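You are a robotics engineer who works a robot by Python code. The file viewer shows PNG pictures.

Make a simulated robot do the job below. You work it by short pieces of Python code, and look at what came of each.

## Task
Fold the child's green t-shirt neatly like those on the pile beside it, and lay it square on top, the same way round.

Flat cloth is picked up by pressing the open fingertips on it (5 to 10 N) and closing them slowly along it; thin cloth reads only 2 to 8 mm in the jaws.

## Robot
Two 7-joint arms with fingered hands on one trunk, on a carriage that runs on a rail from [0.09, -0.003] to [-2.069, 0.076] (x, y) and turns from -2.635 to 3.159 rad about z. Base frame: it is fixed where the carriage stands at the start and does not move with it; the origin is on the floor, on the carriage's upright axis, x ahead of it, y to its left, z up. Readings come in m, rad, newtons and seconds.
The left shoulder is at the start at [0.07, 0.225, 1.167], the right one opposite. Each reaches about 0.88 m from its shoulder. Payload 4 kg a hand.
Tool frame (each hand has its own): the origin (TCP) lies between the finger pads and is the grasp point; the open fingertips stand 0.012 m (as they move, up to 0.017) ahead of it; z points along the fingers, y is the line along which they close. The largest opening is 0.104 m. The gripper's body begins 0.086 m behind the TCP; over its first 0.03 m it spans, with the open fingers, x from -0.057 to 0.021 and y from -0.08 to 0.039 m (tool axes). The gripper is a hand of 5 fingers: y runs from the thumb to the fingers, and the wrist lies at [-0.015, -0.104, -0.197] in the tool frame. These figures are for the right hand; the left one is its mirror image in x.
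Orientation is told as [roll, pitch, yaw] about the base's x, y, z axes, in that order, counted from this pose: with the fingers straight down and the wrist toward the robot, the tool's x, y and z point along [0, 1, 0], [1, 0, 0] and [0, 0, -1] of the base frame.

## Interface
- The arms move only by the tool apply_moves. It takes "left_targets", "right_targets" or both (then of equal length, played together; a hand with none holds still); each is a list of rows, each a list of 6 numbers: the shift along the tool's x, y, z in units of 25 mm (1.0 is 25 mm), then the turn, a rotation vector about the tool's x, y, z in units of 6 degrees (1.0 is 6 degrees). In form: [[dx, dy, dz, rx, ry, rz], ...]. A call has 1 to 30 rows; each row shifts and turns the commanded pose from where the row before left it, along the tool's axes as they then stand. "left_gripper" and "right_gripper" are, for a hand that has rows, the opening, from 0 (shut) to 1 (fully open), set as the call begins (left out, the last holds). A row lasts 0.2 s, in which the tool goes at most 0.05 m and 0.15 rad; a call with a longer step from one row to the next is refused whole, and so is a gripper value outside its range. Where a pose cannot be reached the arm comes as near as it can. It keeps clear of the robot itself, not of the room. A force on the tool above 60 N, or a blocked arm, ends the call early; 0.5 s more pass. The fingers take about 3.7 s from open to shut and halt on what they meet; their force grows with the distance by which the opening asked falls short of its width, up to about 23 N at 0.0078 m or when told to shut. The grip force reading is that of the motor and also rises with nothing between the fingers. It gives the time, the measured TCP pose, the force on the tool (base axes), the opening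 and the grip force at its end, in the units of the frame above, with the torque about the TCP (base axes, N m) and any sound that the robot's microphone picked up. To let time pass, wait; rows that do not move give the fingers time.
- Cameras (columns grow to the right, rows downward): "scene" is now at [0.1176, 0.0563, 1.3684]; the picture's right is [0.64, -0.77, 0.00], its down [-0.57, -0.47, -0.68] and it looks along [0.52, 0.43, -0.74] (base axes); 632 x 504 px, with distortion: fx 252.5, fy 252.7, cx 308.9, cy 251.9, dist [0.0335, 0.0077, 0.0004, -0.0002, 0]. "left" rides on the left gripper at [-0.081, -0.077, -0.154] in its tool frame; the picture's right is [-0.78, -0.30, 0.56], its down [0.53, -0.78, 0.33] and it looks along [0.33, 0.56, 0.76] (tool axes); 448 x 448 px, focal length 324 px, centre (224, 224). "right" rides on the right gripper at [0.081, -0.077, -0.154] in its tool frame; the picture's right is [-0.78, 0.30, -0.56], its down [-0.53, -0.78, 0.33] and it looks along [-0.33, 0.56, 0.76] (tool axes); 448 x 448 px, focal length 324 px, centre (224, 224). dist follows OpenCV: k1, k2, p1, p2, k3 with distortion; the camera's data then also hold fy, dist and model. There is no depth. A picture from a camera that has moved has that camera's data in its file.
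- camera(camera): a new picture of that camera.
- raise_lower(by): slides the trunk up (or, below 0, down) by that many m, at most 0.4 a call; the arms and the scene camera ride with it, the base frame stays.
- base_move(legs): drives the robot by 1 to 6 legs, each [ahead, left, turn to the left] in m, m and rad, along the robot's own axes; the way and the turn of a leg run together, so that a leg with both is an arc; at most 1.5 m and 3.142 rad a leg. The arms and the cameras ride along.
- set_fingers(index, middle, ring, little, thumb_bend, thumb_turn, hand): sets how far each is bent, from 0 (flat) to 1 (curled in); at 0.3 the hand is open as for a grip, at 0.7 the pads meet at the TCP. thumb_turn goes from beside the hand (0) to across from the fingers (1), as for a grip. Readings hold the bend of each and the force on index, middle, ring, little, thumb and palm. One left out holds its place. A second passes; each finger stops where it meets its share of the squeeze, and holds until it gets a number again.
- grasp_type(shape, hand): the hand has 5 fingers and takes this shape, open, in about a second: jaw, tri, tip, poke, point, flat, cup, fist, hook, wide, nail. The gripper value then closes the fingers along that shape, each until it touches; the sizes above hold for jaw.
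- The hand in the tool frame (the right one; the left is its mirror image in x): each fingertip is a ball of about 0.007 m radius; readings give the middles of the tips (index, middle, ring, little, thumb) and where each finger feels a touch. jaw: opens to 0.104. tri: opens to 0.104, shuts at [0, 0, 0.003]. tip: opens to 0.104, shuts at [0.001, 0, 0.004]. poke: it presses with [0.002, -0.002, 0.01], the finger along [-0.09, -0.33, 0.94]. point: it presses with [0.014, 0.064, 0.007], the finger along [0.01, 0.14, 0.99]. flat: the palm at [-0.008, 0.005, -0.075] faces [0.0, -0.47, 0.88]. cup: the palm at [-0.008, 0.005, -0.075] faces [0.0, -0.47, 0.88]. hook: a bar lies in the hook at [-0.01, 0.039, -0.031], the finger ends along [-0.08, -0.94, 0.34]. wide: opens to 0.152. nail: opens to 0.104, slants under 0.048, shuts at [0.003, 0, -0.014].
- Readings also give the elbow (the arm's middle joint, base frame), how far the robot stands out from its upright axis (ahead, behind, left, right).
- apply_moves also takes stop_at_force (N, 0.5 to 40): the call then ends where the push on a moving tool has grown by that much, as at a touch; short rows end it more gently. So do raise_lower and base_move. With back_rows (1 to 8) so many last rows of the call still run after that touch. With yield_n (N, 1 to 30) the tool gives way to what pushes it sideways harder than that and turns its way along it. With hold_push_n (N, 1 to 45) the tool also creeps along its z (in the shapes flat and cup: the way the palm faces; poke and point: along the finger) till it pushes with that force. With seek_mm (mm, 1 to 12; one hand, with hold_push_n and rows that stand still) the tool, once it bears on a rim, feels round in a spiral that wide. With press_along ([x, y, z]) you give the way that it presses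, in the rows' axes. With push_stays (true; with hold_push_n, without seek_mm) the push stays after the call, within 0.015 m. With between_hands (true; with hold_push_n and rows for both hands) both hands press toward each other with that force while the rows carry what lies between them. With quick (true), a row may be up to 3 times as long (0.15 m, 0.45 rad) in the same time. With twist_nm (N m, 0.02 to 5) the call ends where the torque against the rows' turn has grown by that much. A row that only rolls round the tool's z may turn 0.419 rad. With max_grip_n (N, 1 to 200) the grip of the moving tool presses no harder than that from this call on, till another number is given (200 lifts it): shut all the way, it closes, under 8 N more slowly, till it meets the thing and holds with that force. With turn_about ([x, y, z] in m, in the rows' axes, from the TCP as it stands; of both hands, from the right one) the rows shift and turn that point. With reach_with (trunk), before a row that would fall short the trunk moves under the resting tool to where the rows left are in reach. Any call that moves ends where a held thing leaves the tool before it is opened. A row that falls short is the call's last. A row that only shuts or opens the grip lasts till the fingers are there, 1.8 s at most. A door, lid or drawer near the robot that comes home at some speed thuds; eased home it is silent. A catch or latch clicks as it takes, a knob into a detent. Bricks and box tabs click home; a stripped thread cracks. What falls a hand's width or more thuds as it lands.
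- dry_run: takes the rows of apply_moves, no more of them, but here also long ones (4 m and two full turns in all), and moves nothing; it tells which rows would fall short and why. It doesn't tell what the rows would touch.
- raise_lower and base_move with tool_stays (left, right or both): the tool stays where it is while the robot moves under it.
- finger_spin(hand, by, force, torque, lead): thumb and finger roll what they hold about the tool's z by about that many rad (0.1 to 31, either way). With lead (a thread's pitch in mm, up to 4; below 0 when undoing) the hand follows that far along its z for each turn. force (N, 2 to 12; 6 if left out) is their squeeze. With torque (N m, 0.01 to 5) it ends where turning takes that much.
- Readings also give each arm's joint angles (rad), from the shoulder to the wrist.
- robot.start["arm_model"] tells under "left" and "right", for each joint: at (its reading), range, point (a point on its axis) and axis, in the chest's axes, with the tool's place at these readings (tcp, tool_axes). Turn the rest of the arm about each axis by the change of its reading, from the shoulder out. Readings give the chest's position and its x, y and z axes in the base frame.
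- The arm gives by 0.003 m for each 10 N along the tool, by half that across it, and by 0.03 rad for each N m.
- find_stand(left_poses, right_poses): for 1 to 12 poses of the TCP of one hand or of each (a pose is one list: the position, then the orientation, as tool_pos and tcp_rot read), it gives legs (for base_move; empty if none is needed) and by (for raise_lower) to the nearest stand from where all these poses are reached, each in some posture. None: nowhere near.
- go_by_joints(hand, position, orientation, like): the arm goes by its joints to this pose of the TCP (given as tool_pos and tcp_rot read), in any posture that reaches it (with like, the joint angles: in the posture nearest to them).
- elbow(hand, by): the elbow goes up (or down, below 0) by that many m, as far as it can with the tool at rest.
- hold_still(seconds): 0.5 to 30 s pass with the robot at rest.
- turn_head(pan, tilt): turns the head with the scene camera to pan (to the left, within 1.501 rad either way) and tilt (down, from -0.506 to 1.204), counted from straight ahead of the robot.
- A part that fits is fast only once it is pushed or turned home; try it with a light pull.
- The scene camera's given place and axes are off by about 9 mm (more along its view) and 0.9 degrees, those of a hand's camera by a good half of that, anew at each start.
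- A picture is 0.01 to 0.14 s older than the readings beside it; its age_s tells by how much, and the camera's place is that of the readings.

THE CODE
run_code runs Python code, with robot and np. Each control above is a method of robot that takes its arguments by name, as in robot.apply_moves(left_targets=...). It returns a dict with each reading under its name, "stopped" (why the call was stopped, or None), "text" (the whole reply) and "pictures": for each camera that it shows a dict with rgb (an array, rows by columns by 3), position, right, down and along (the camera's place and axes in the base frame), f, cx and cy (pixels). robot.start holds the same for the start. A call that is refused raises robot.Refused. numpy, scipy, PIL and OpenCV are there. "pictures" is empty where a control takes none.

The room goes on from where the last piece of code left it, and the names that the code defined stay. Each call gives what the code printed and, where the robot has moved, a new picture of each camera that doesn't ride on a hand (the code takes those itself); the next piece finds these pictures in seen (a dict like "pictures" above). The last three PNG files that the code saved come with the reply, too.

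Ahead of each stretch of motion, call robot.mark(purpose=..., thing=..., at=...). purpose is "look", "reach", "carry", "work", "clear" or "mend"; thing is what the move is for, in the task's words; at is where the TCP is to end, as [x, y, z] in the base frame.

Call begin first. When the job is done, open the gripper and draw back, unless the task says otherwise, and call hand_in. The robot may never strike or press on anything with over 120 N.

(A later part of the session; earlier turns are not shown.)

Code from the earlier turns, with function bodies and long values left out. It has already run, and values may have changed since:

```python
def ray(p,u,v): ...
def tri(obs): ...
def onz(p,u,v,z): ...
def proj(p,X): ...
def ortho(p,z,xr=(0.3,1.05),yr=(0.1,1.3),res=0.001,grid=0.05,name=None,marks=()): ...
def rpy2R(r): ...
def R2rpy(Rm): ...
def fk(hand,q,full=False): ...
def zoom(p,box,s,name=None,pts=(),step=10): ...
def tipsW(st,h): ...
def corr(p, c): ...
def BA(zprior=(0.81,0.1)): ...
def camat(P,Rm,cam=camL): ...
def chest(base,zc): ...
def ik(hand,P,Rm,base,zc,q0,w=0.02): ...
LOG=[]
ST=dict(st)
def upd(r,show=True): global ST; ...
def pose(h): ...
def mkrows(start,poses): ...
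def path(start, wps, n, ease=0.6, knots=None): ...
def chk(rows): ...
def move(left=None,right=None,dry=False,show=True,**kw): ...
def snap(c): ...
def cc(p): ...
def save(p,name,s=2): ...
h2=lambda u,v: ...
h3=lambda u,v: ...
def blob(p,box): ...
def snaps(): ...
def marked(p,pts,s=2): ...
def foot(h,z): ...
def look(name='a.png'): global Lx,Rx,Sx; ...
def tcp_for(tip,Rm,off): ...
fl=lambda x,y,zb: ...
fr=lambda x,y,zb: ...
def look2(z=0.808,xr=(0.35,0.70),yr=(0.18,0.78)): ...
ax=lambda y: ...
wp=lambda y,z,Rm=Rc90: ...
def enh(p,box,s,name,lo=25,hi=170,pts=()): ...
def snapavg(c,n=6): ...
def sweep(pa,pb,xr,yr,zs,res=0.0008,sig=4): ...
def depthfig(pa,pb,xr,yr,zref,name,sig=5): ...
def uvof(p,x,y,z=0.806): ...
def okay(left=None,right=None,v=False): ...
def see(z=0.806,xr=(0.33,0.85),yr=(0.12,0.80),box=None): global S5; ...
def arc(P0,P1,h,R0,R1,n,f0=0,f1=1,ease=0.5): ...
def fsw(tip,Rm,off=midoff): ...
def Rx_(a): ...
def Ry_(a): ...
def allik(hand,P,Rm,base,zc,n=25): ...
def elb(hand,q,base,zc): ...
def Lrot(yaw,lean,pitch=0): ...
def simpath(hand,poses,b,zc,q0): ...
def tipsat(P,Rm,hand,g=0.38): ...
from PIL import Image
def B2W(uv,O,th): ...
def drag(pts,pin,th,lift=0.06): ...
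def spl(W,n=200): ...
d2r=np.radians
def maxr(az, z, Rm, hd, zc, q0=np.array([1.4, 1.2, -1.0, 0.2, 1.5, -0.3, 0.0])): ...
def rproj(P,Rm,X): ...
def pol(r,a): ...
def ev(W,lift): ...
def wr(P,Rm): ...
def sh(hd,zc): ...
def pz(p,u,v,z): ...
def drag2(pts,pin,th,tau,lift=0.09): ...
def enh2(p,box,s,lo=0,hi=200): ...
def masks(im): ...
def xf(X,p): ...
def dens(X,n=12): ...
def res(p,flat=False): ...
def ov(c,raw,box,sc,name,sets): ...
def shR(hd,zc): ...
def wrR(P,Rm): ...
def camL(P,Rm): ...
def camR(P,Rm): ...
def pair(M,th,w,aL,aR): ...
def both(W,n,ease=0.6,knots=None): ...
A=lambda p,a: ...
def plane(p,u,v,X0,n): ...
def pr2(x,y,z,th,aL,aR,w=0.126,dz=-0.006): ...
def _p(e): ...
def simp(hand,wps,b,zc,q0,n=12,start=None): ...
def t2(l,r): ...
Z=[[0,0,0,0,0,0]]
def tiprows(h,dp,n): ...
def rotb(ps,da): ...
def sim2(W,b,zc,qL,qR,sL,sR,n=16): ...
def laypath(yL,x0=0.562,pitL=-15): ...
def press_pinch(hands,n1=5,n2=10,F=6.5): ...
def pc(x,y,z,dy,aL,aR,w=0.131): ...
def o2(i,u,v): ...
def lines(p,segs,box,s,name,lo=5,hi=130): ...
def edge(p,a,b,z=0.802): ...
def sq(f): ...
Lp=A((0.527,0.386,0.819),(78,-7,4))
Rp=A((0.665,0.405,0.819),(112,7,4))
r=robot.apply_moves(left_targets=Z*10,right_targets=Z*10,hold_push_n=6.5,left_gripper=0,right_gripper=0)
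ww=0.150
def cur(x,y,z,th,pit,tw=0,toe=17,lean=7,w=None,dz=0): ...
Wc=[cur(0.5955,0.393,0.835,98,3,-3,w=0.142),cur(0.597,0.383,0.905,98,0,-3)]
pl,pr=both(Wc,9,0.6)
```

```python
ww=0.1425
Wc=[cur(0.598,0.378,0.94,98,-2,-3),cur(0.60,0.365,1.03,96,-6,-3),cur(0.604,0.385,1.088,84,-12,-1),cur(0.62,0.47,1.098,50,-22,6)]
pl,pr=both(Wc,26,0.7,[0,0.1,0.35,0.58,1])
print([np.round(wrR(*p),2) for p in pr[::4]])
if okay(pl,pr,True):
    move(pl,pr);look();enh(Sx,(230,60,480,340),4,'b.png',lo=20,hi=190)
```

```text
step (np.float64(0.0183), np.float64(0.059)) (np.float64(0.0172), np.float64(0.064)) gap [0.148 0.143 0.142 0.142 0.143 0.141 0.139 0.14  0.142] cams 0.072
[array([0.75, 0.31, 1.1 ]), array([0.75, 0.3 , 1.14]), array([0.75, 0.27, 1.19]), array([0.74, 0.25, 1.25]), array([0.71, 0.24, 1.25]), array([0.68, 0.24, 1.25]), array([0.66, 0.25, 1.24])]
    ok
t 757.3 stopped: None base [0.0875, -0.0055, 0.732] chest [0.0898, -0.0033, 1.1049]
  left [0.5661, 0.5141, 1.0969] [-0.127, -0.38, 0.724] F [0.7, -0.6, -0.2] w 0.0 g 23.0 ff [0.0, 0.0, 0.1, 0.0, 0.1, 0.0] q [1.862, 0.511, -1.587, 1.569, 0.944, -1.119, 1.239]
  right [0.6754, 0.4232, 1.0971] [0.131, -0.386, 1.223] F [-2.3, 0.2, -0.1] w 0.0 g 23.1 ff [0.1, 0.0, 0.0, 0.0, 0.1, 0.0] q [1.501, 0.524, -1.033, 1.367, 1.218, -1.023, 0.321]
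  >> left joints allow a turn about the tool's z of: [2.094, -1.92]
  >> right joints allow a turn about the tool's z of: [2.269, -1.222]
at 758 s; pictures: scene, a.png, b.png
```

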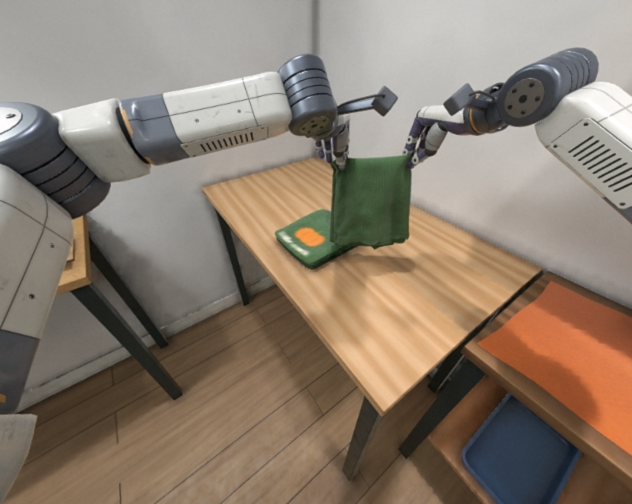

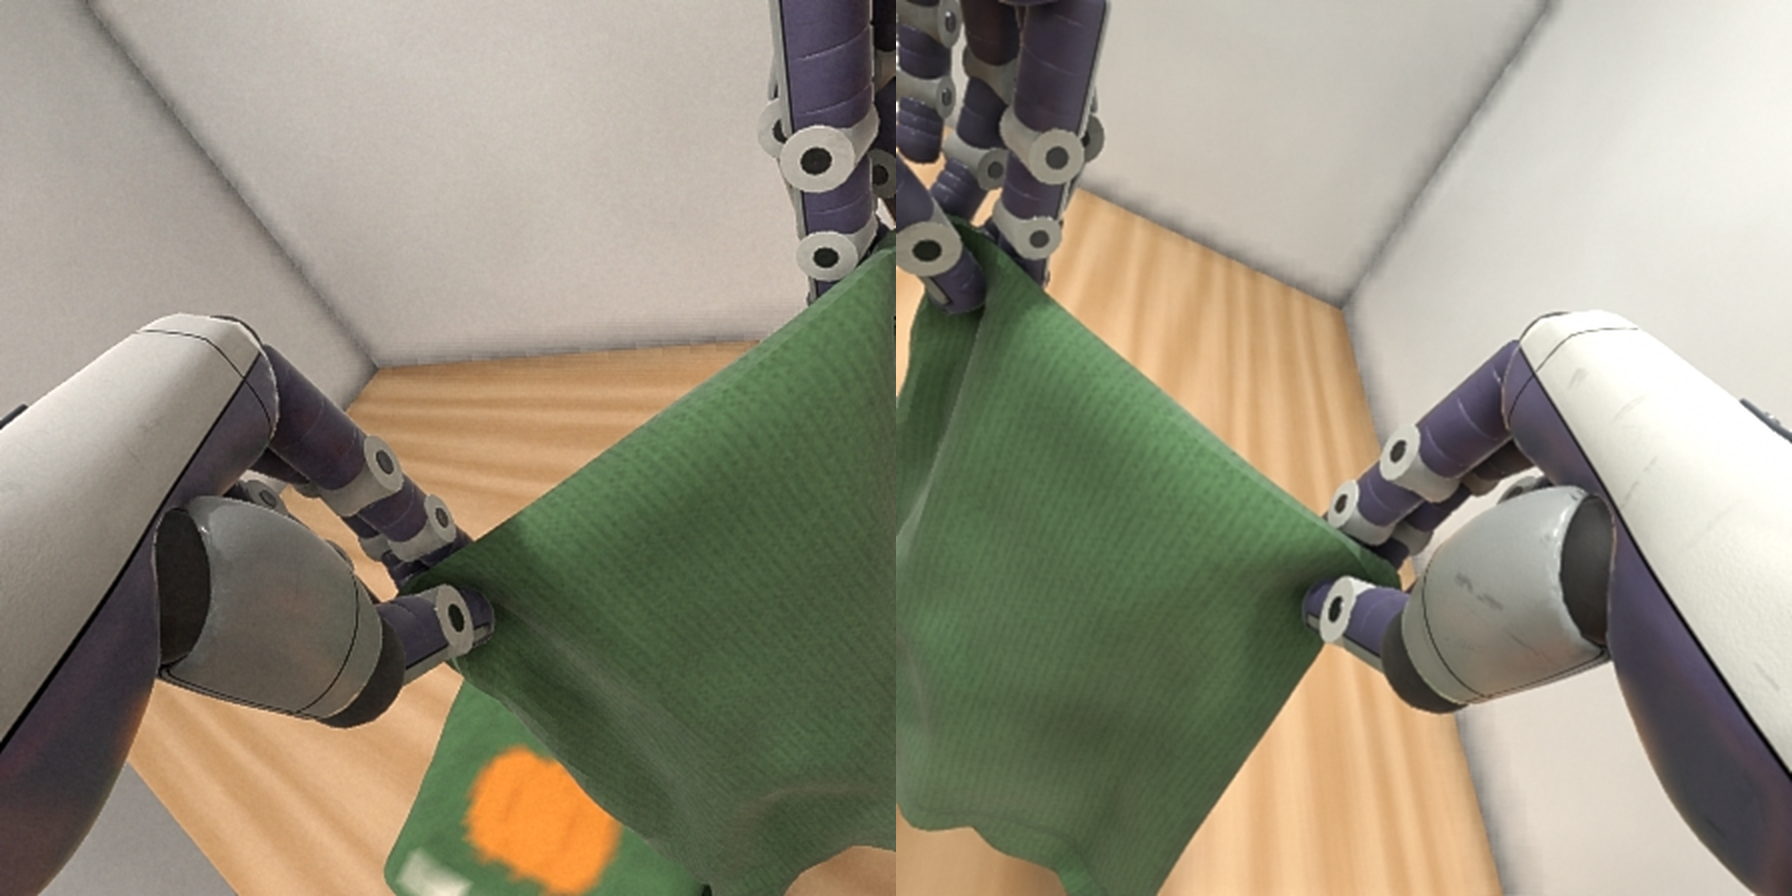

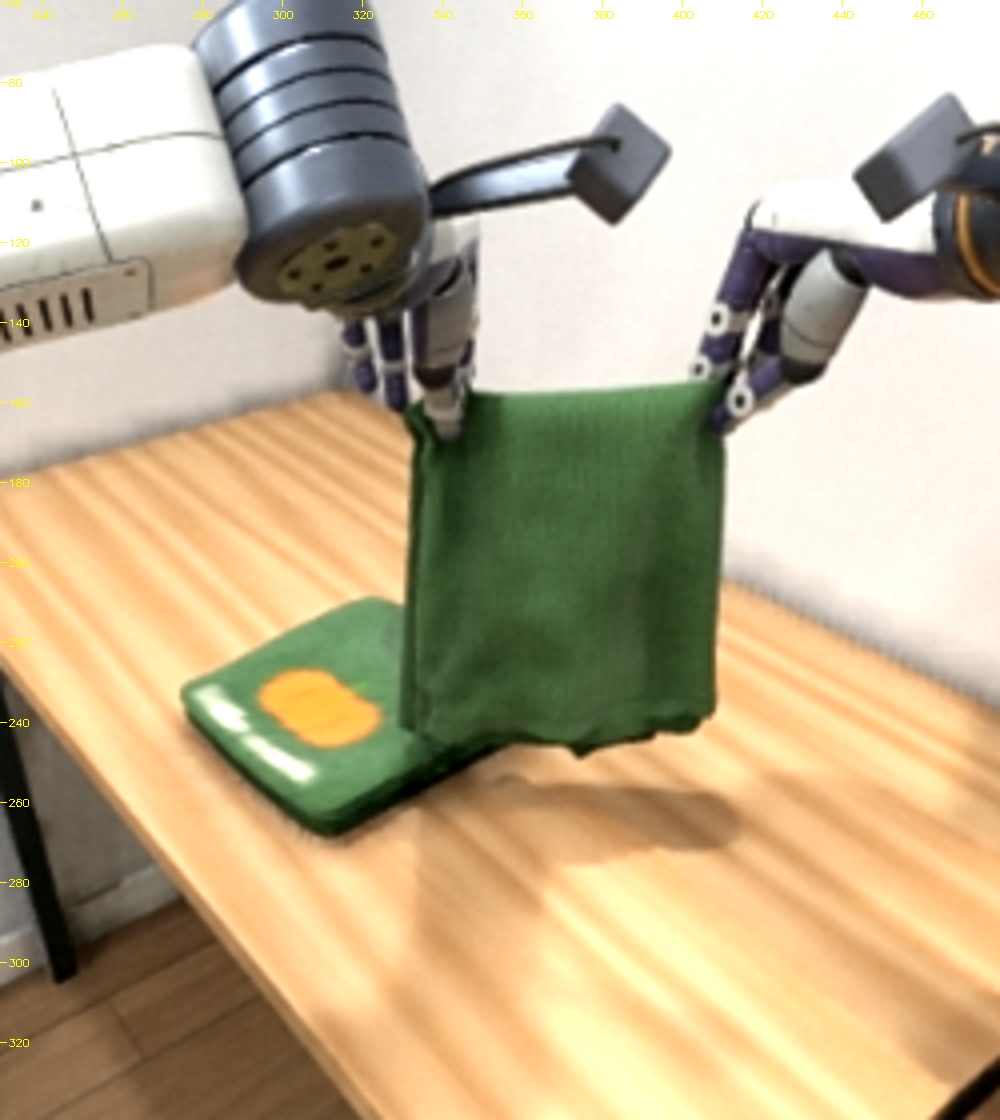

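```python
def onplane(p,u,v,M,th,off=0.0):
    n=np.array([np.cos(d2r(th)),np.sin(d2r(th)),0]);o,d=ray(p,u,v);t=((np.array(M)+off*n-o)@n)/(d@n);X=o+t*d
    return np.round([X[0],X[1],X[2],(X-np.array(M))@np.array([-n[1],n[0],0])],3)
M=(pose('left')[0]+pose('right')[0])/2
for n_,u,v in [('neck',375,248.5),('botR',408,237),('botL',330,241),('hem mid',360,245),('topR',410,155),('topL',331,162)]:
    print(n_,onplane(Sx,u,v,M,50,-0.01),onplane(Sx,u,v,M,50,0.02))
r=robot.base_move(legs=[[0,0,-0.18]],tool_stays='both');LOG.append(r);upd(r)
```

```text
neck [ 0.648  0.433  0.878 -0.043] [ 0.673  0.451  0.854 -0.051]
botR [ 0.707  0.383  0.921 -0.121] [ 0.736  0.398  0.899 -0.133]
botL [0.552 0.513 0.898 0.081] [0.573 0.535 0.875 0.08 ]
hem mid [ 0.615  0.46   0.888 -0.001] [ 0.639  0.479  0.864 -0.007]
topR [ 0.67   0.415  1.131 -0.072] [ 0.696  0.431  1.12  -0.082]
topL [0.545 0.519 1.113 0.09 ] [0.565 0.542 1.102 0.09 ]
t 760.5 stopped: None base [0.088, -0.0025, 0.551] chest [0.0897, -0.0032, 1.1044]
  left [0.5662, 0.5139, 1.0968] [-0.126, -0.38, 0.724] F [0.7, -0.7, 0.0] w 0.0 g 22.9 ff [0.0, 0.0, 0.1, 0.1, 0.0, 0.0] q [1.885, 0.782, -1.592, 1.745, 0.918, -1.21, 1.272]
  right [0.6758, 0.4225, 1.0967] [0.133, -0.382, 1.225] F [-2.3, 0.6, -0.2] w 0.0 g 23.0 ff [0.0, 0.0, 0.1, 0.1, 0.0, 0.0] q [1.545, 0.234, -1.058, 1.131, 1.274, -0.979, 0.185]
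at 761 s; pictures: scene
```

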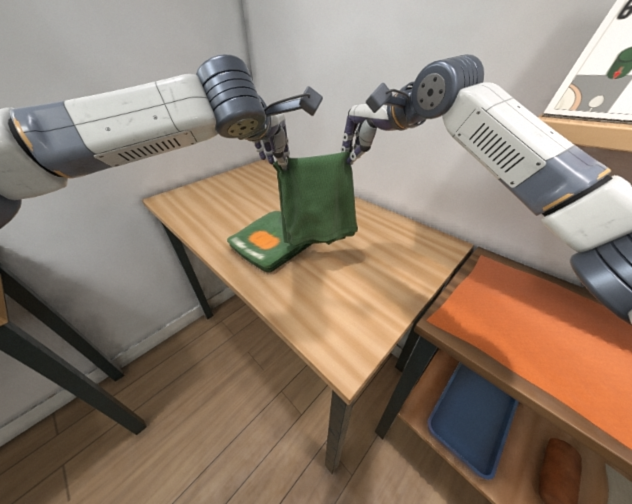

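```python
look()
def tipw(h,i): 
    P,Rm=pose(h);return P+Rm@np.array(ST[h+'_fingertips'][i])
for h in ('left','right'): print(h,np.round(tipw(h,4),4),np.round(proj(Sx,tipw(h,4)),1))
M=(pose('left')[0]+pose('right')[0])/2;th=50;nn=np.array([np.cos(d2r(th)),np.sin(d2r(th)),0]);ll=np.array([-nn[1],nn[0],0])
def rect(M,th,off,top=0.015,bot=-0.22,hw=0.095):
    nn=np.array([np.cos(d2r(th)),np.sin(d2r(th)),0]);ll=np.array([-nn[1],nn[0],0]);c=np.array(M)+off*nn
    q=[c+ll*hw+[0,0,top],c-ll*hw+[0,0,top],c-ll*hw+[0,0,bot],c+ll*hw+[0,0,bot]]
    return [(q[i],q[(i+1)%4],(255,0,0)) for i in range(4)]
sg=rect(M,50,0.0)+[(tipw(h,4)-[0,0,0.004],tipw(h,4)+[0,0,0.004],(0,0,255)) for h in ('left','right')]
lines(Sx,sg,(220,100,400,290),6,'b.png',20,190)
Image.fromarray(np.hstack([lines(Lx,sg,(0,0,448,448),2,None,10,200),lines(Rx,sg,(0,0,448,448),2,None,10,200)])).save('a.png')
```

```text
left [0.559  0.5026 1.0893] [283.7 172.8]
right [0.6711 0.4107 1.0888] [347.4 169.7]
at 761 s; pictures: b.png, a.png
```

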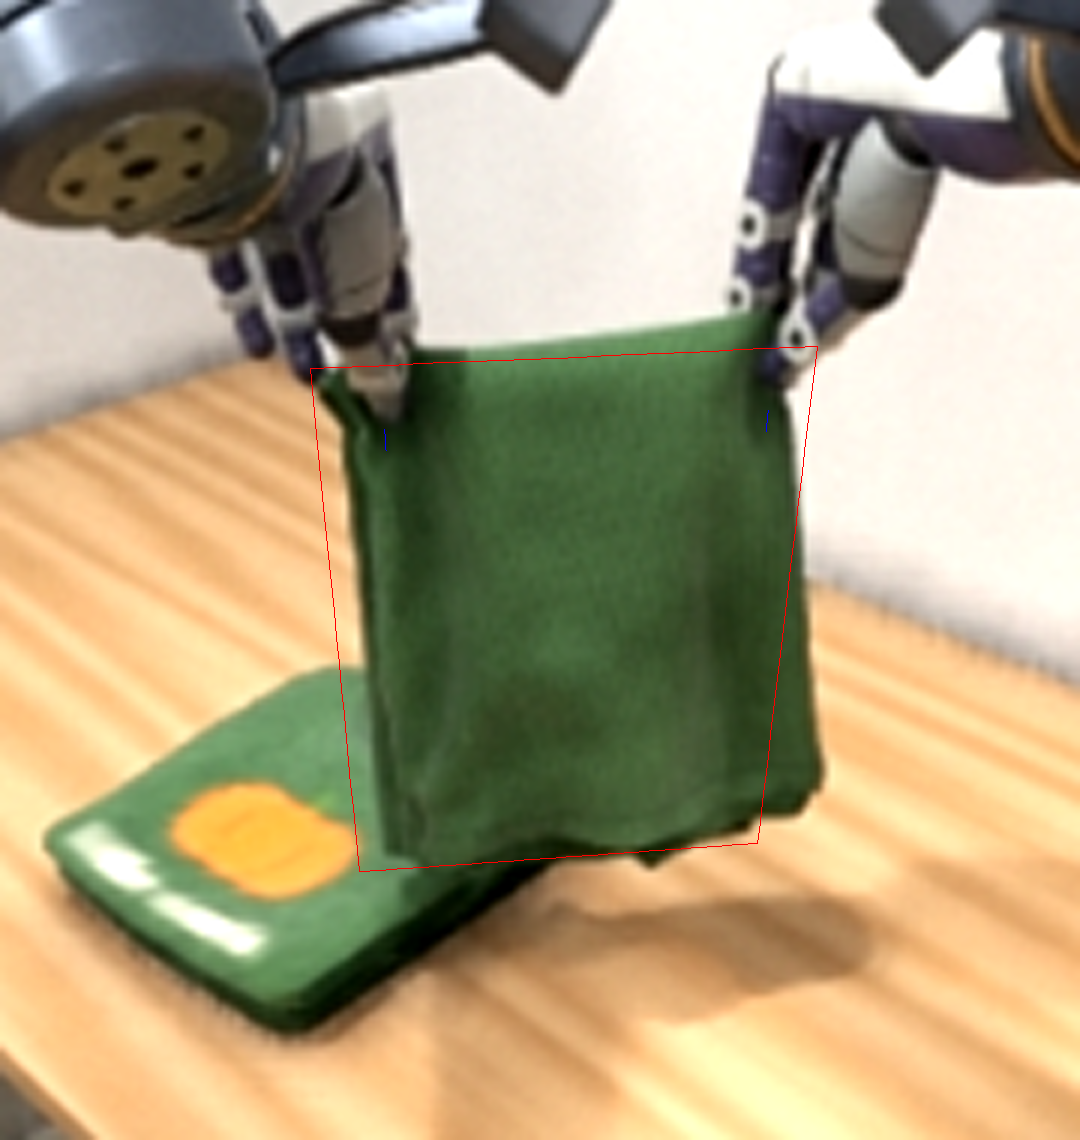

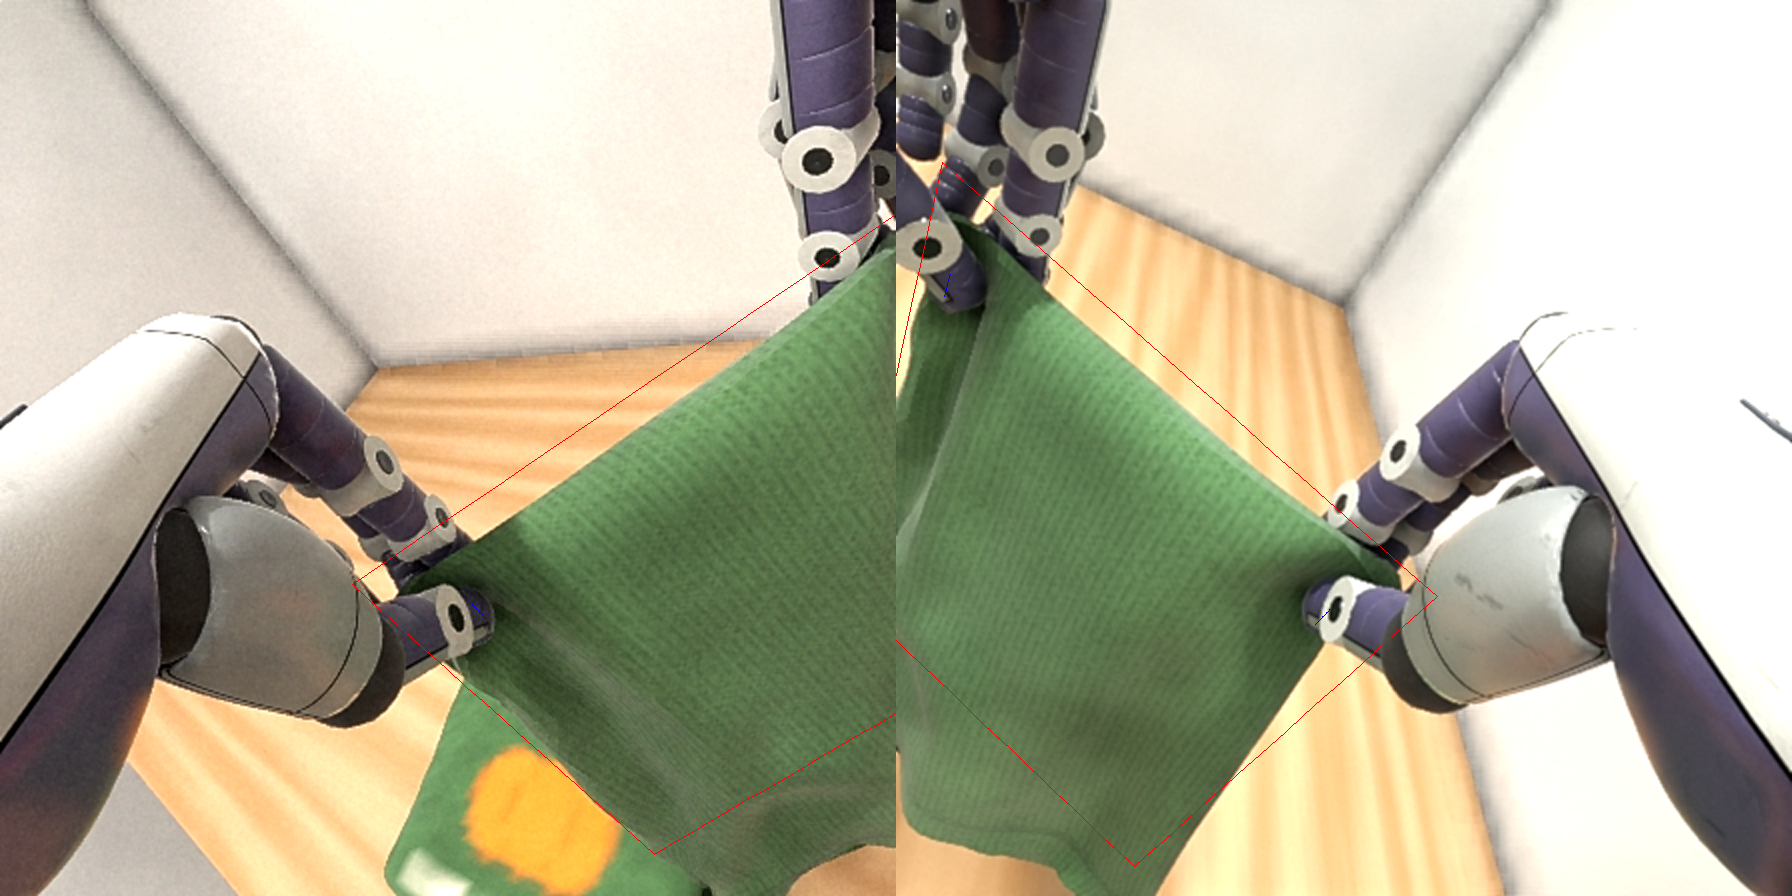

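```python
def rel(X,M,th):
    nn=np.array([np.cos(d2r(th)),np.sin(d2r(th)),0]);ll=np.array([-nn[1],nn[0],0]);d=X-M
    return np.round([d@nn,d@ll,d[2]],3)
X,e=t2((860,845),(975,826));print(rel(X,M,50),e)
X,e=tri([(Sx,310.8-0.8,239.2+6.5),(Lx,430,422.5)]);print(rel(X,M,50),e)
X,e=tri([(Sx,310.8-0.8,239.2+6.5),(Rx,39.5,413)]);print(rel(X,M,50),e)
for u,v in [(915,825),(975,826),(1060,868)]:
    print([rel(pz(Rx,(u-896)/2,v/2,z),M,50) for z in (0.87,0.885)])
for u,v in [(860,845),(795,880)]:
    print([rel(pz(Lx,u/2,v/2,z),M,50) for z in (0.87,0.885)])
```

```text
[ 0.065 -0.    -0.53 ] [np.float64(0.006307047647414935), np.float64(0.006307047647414996)]
[-0.043  0.015 -0.197] [np.float64(0.0011443912031800446), np.float64(0.0011443912031800232)]
[-0.025 -0.009 -0.219] [np.float64(0.02105651085341455), np.float64(0.021056510853414607)]
[array([-0.043, -0.011, -0.227]), array([-0.047, -0.013, -0.212])]
[array([-0.029, -0.029, -0.227]), array([-0.034, -0.03 , -0.212])]
[array([-0.018, -0.07 , -0.227]), array([-0.024, -0.069, -0.212])]
[array([-0.034,  0.015, -0.227]), array([-0.038,  0.015, -0.212])]
[array([-0.033,  0.046, -0.227]), array([-0.038,  0.045, -0.212])]
at 761 s; pictures: none, as the robot has not moved
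```

```python
TH=2.5
def yc(x): return 0.613+(x-0.466)*np.tan(d2r(TH))
Wt=[cur(0.665,0.555,1.108,24,-36,14),cur(0.708,yc(0.708),1.10,TH,-46,22),cur(0.712,yc(0.712),1.072,TH,-46,22)]
D=[(0.002,0.216),(0.03,0.203),(0.08,0.175),(0.135,0.132),(0.185,0.082),(0.22,0.047),(0.237,0.03)]
Wl=[cur(0.712-d,yc(0.712-d),0.839+h,TH,-46+6*d/0.237,22-14*d/0.237) for d,h in D]
allW=Wt+Wl
okay([w_[0] for w_ in allW],[w_[1] for w_ in allW],True)
print(np.round([np.linalg.norm(camL(*a)-camR(*b)) for a,b in allW],3))
print(np.round([np.linalg.norm(wr(*a)-sh(0.551,1.105)) for a,b in allW],3),np.round([np.linalg.norm(wrR(*b)-shR(0.551,1.105)) for a,b in allW],3))
o=simpath('right',[w_[1] for w_ in allW],(0.088,-0.003,0.551),1.105,ST['right_joint angles']);print([np.round(x[3],2) for x in o][-3:])
```

```text
right hand would fall short: row 9, 10 (row 9: the arm would meet the robot's body; short by 0.025 m and 0.017 rad; no clear posture reaches the last pose from here; it does with the tool turned by [0.052, 0.209, 0.14] rad about t
[0.099 0.102 0.102 0.102 0.101 0.1   0.099 0.098 0.098 0.098]
[0.546 0.654 0.656 0.654 0.639 0.615 0.595 0.585 0.582 0.582] [0.584 0.63  0.63  0.629 0.617 0.601 0.592 0.593 0.6   0.604]
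[array([0.44, 0.11, 0.98]), array([0.43, 0.12, 0.99]), array([0.43, 0.11, 0.98])]
at 761 s; pictures: scene
```

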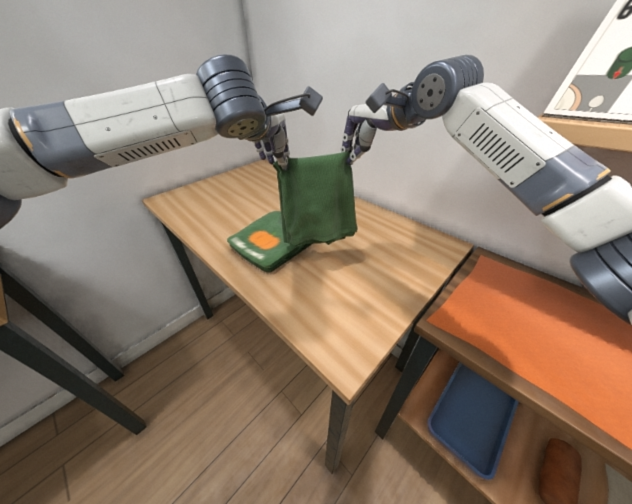

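```python
def lay(aLe,aRe):
    out=[]
    for d,h in D:
        f=min(1,d/0.22)
        aL=np.array([TH+22-17,-7,-46])*(1-f)+np.array(aLe)*f;aR=np.array([TH+22+17,7,-46])*(1-f)+np.array(aRe)*f
        out.append(pair((0.712-d,yc(0.712-d),0.839+h),TH,ww,aL,aR))
    return out
for aRe in [(40,7,-36),(40,14,-36),(34,14,-30),(45,10,-30),(34,20,-32)]:
    Wl=lay((-5,-7,-36),aRe);allW=Wt+Wl
    ext=(allW[-1][0][0]+[-0.035,0,0.012],allW[-1][0][1]),(allW[-1][1][0]+[-0.035,-0.012,0.012],allW[-1][1][1])
    print(aRe);okay([w_[0] for w_ in allW+[ext]],[w_[1] for w_ in allW+[ext]],True)
```

```text
(40, 7, -36)
    ok
(40, 14, -36)
    ok
(34, 14, -30)
    ok
(45, 10, -30)
    ok
(34, 20, -32)
    ok
at 761 s; pictures: scene
```

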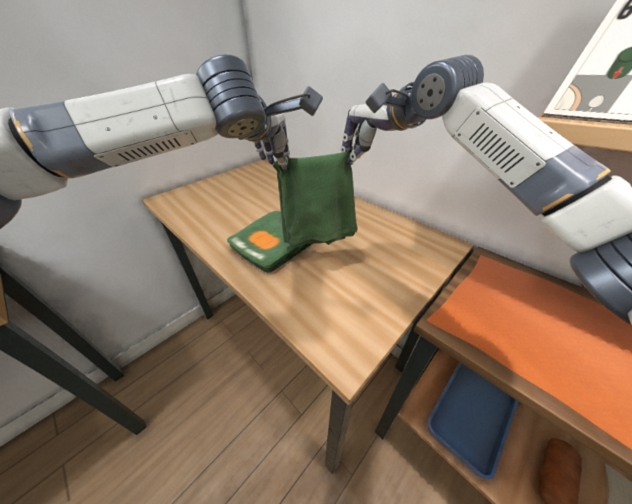

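```python
pl,pr=both(Wt[:2]+[cur(0.712,yc(0.712),1.085,TH,-46,22)],24,0.9)
if okay(pl,pr,True):
    move(pl,pr);look()
    M=(pose('left')[0]+pose('right')[0])/2
    lines(Sx,rect(M,TH,-0.02,bot=-0.215),(200,110,360,290),6,'b.png',20,190)
```

```text
step (np.float64(0.0192), np.float64(0.047)) (np.float64(0.0124), np.float64(0.053)) gap [0.143 0.142 0.142 0.142 0.142 0.142 0.142 0.142] cams 0.092
    ok
t 766.5 stopped: None base [0.088, -0.0025, 0.551] chest [0.0898, -0.0032, 1.1055]
  left [0.7089, 0.6949, 1.0851] [-0.175, -0.789, 0.26] F [-0.6, -1.7, -0.1] w 0.0 g 23.1 ff [0.0, 0.1, 0.1, 0.0, 0.1, 0.0] q [1.534, 0.38, -0.991, 0.367, 2.091, -0.579, -0.935]
  right [0.7154, 0.5525, 1.0848] [0.175, -0.796, 0.599] F [-1.2, 1.6, -0.7] w 0.0 g 22.6 ff [0.1, 0.0, 0.0, 0.1, 0.0, 0.0] q [1.607, -0.155, -1.485, 0.744, 0.234, -0.742, 1.44]
  >> left joints allow a turn about the tool's z of: [0.0, 0.0]
  >> right joints allow a turn about the tool's z of: [0.349, -0.524]
at 768 s; pictures: scene, a.png, b.png
```

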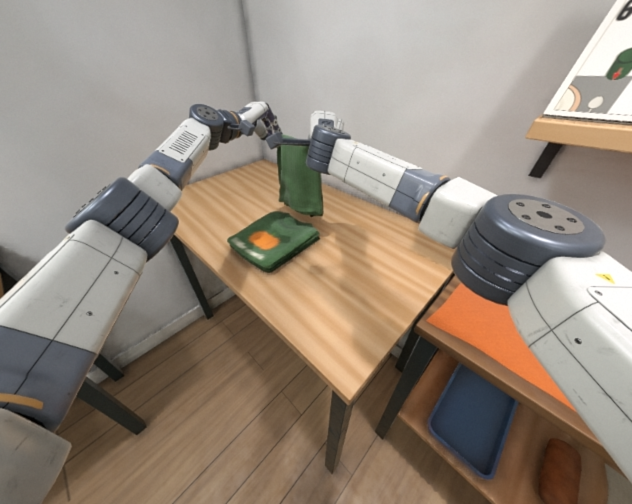

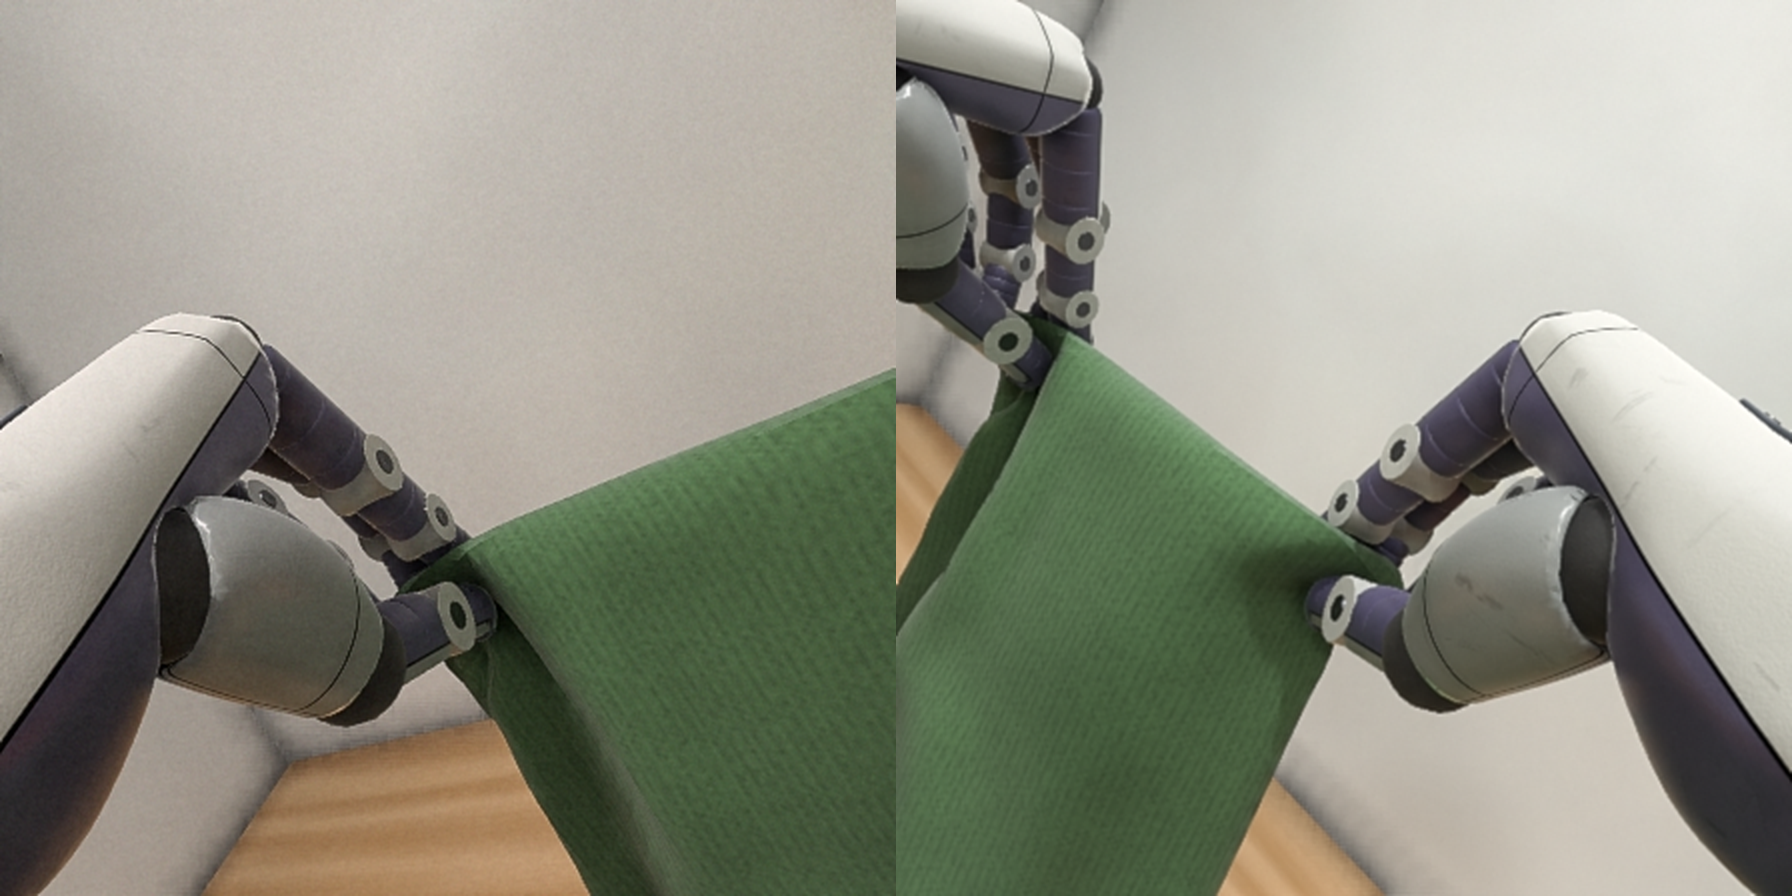

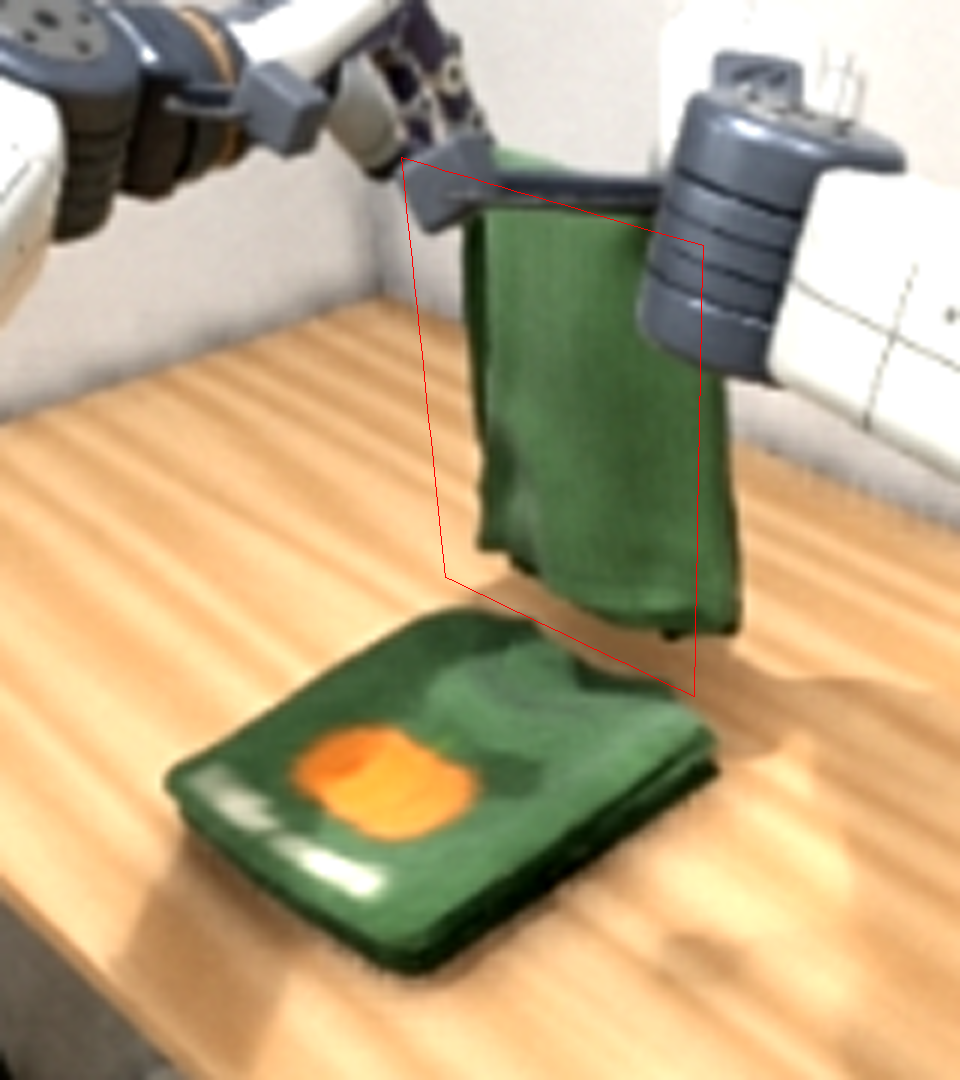

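```python
def layp(d,h,x0=0.708,dy=0.0,aLe=(-5,-7,-34),aRe=(34,12,-32),th=TH,dz=0):
    f=min(1,d/0.22)
    aL=np.array([TH+22-17,-7,-46])*(1-f)+np.array(aLe)*f;aR=np.array([TH+22+17,7,-46])*(1-f)+np.array(aRe)*f
    return pair((x0-d,yc(x0-d)+dy,0.839+h),th,ww-0.001,aL,aR)
Wl=[layp(0.002,0.22,dy=0.007),layp(0.028,0.203,dy=0.007),layp(0.078,0.175,dy=0.006),layp(0.132,0.132,dy=0.004)]
pl,pr=both(Wl,18,0.6)
if okay(pl,pr,True):
    move(pl,pr);look()
    enh(Sx,(200,110,360,290),6,'b.png',lo=20,hi=190)
```

```text
step (np.float64(0.0142), np.float64(0.018)) (np.float64(0.0142), np.float64(0.015)) gap [0.142 0.141 0.141 0.141 0.141 0.141] cams 0.101
    ok
t 771.8 stopped: None base [0.088, -0.0025, 0.551] chest [0.0899, -0.0032, 1.1058]
  left [0.5739, 0.693, 0.97] [-0.154, -0.681, 0.092] F [-0.5, -0.9, 0.1] w 0.0 g 23.0 ff [0.0, 0.1, 0.1, 0.0, 0.0, 0.0] q [1.187, 0.833, -0.965, 0.984, 2.173, -0.637, -0.904]
  right [0.5787, 0.551, 0.9699] [0.222, -0.646, 0.515] F [-1.1, 1.2, -0.5] w 0.0 g 23.1 ff [0.0, 0.0, 0.1, 0.1, 0.0, 0.0] q [1.438, -0.202, -1.534, 1.075, 0.143, -1.148, 1.641]
  >> left joints allow a turn about the tool's z of: [0.524, -0.175]
  >> right joints allow a turn about the tool's z of: [0.349, -1.396]
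at 773 s; pictures: scene, a.png, b.png
```

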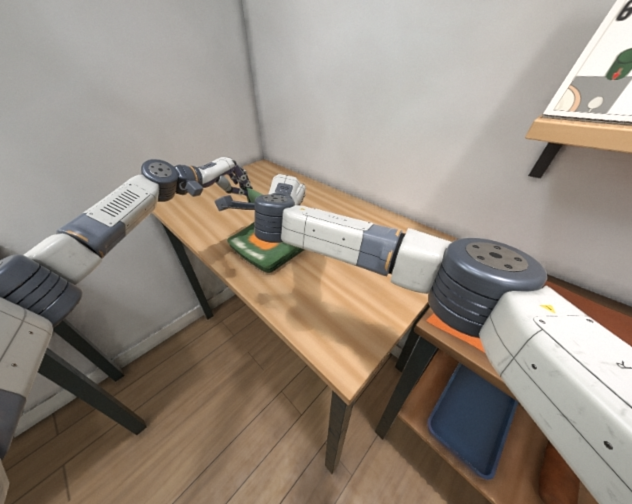

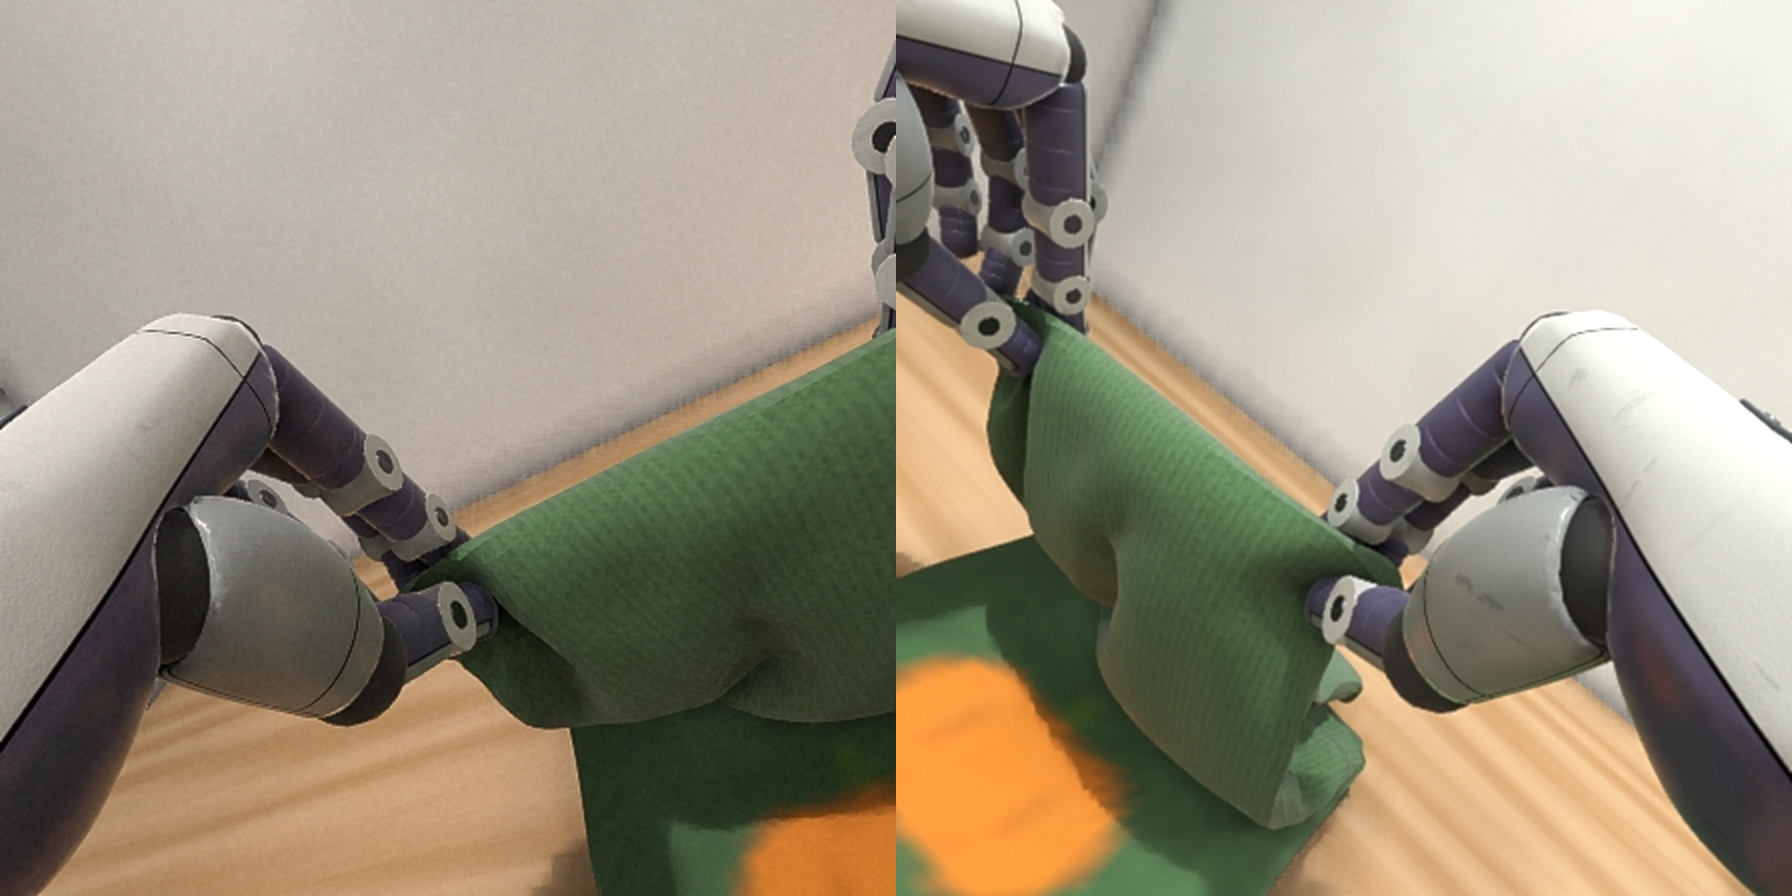

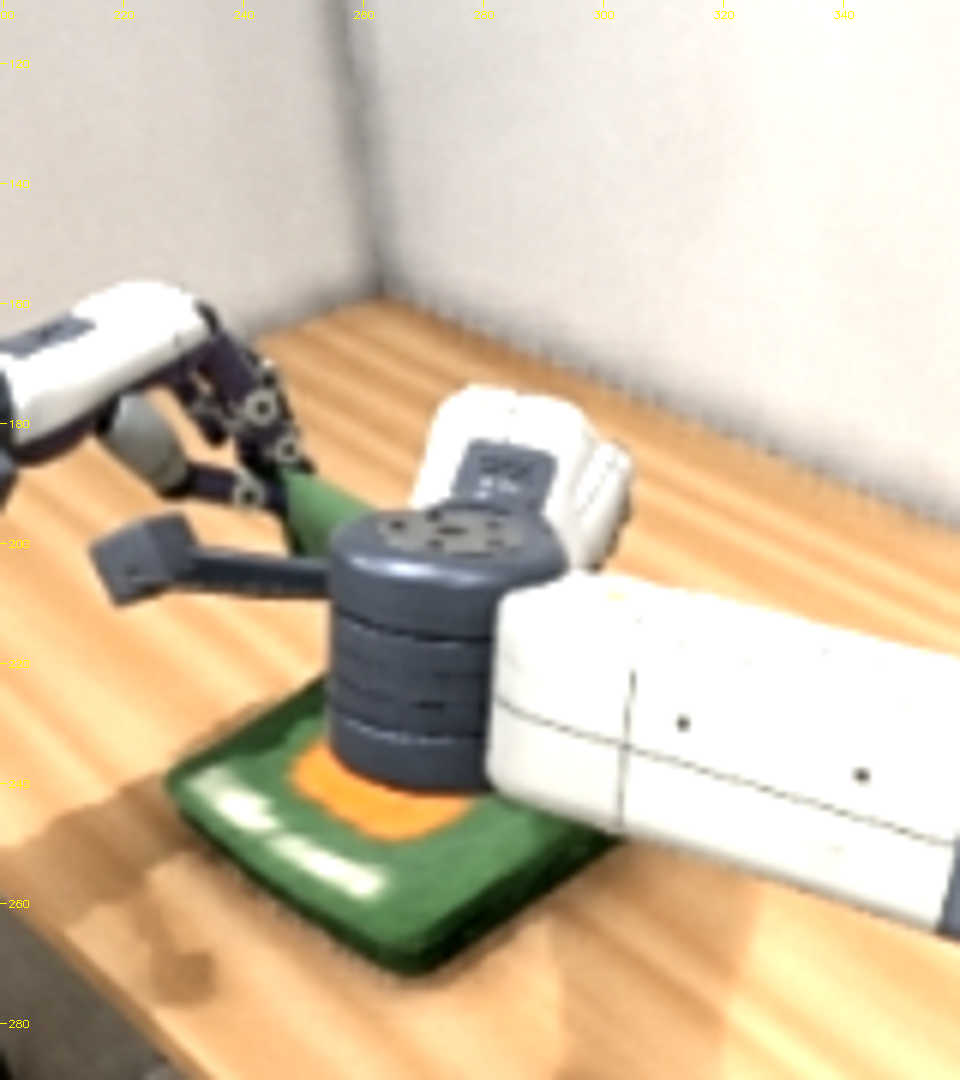

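```python
import inspect
look()
print(pose('left'),pose('right'))
```

```text
(array([0.5739, 0.693 , 0.97  ]), array([[ 0.0054,  0.7737,  0.6336],
       [ 0.9929,  0.0714, -0.0956],
       [-0.1192,  0.6296, -0.7677]])) (array([0.5787, 0.551 , 0.9699]), array([[-0.5958,  0.6949,  0.4026],
       [ 0.7837,  0.3933,  0.4809],
       [ 0.1758,  0.602 , -0.7789]]))
at 776 s; pictures: a.png
```

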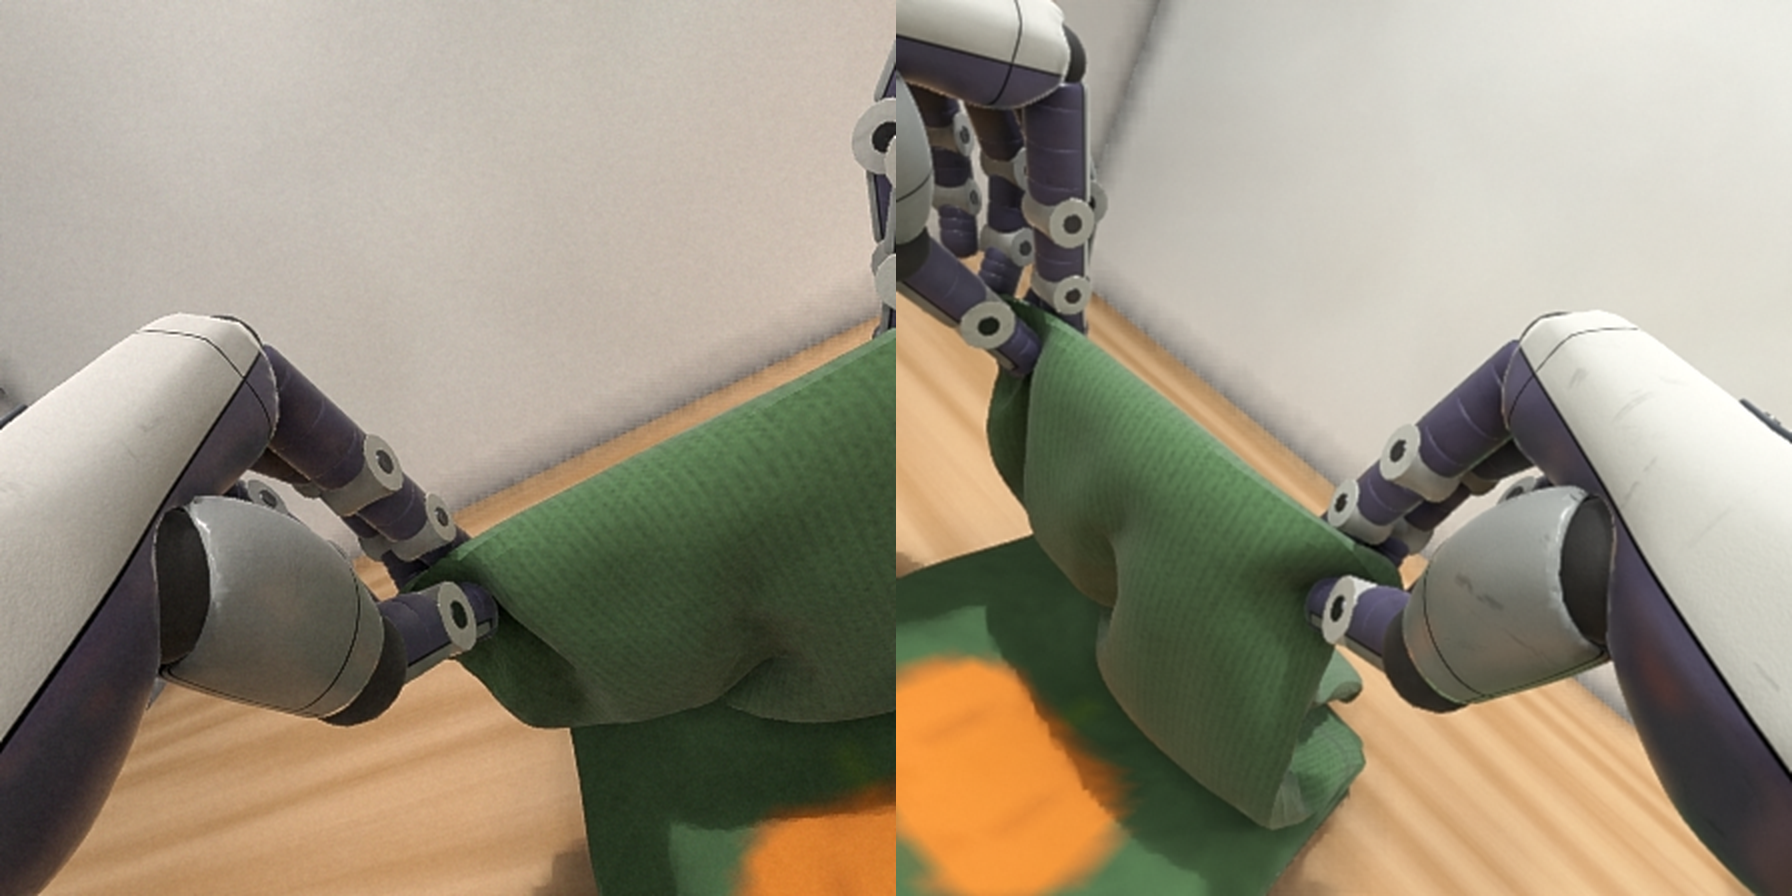

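```python
Image.fromarray(Sx['rgb']).resize((1264,1008),Image.LANCZOS).save('s.png')
W=[layp(0.182,0.082,dy=0.003),layp(0.217,0.047,dy=0.002),layp(0.234,0.03,dy=0.002)]
pl,pr=both(W,14)
okay(pl,pr,True)
print(W[-1][0][0],W[-1][1][0])
```

```text
step (np.float64(0.014), np.float64(0.015)) (np.float64(0.014), np.float64(0.013)) gap [0.142 0.142 0.141 0.141 0.141] cams 0.112
    ok
[0.4709 0.686  0.869 ] [0.4771 0.5447 0.869 ]
at 779 s; pictures: scene, s.png
```

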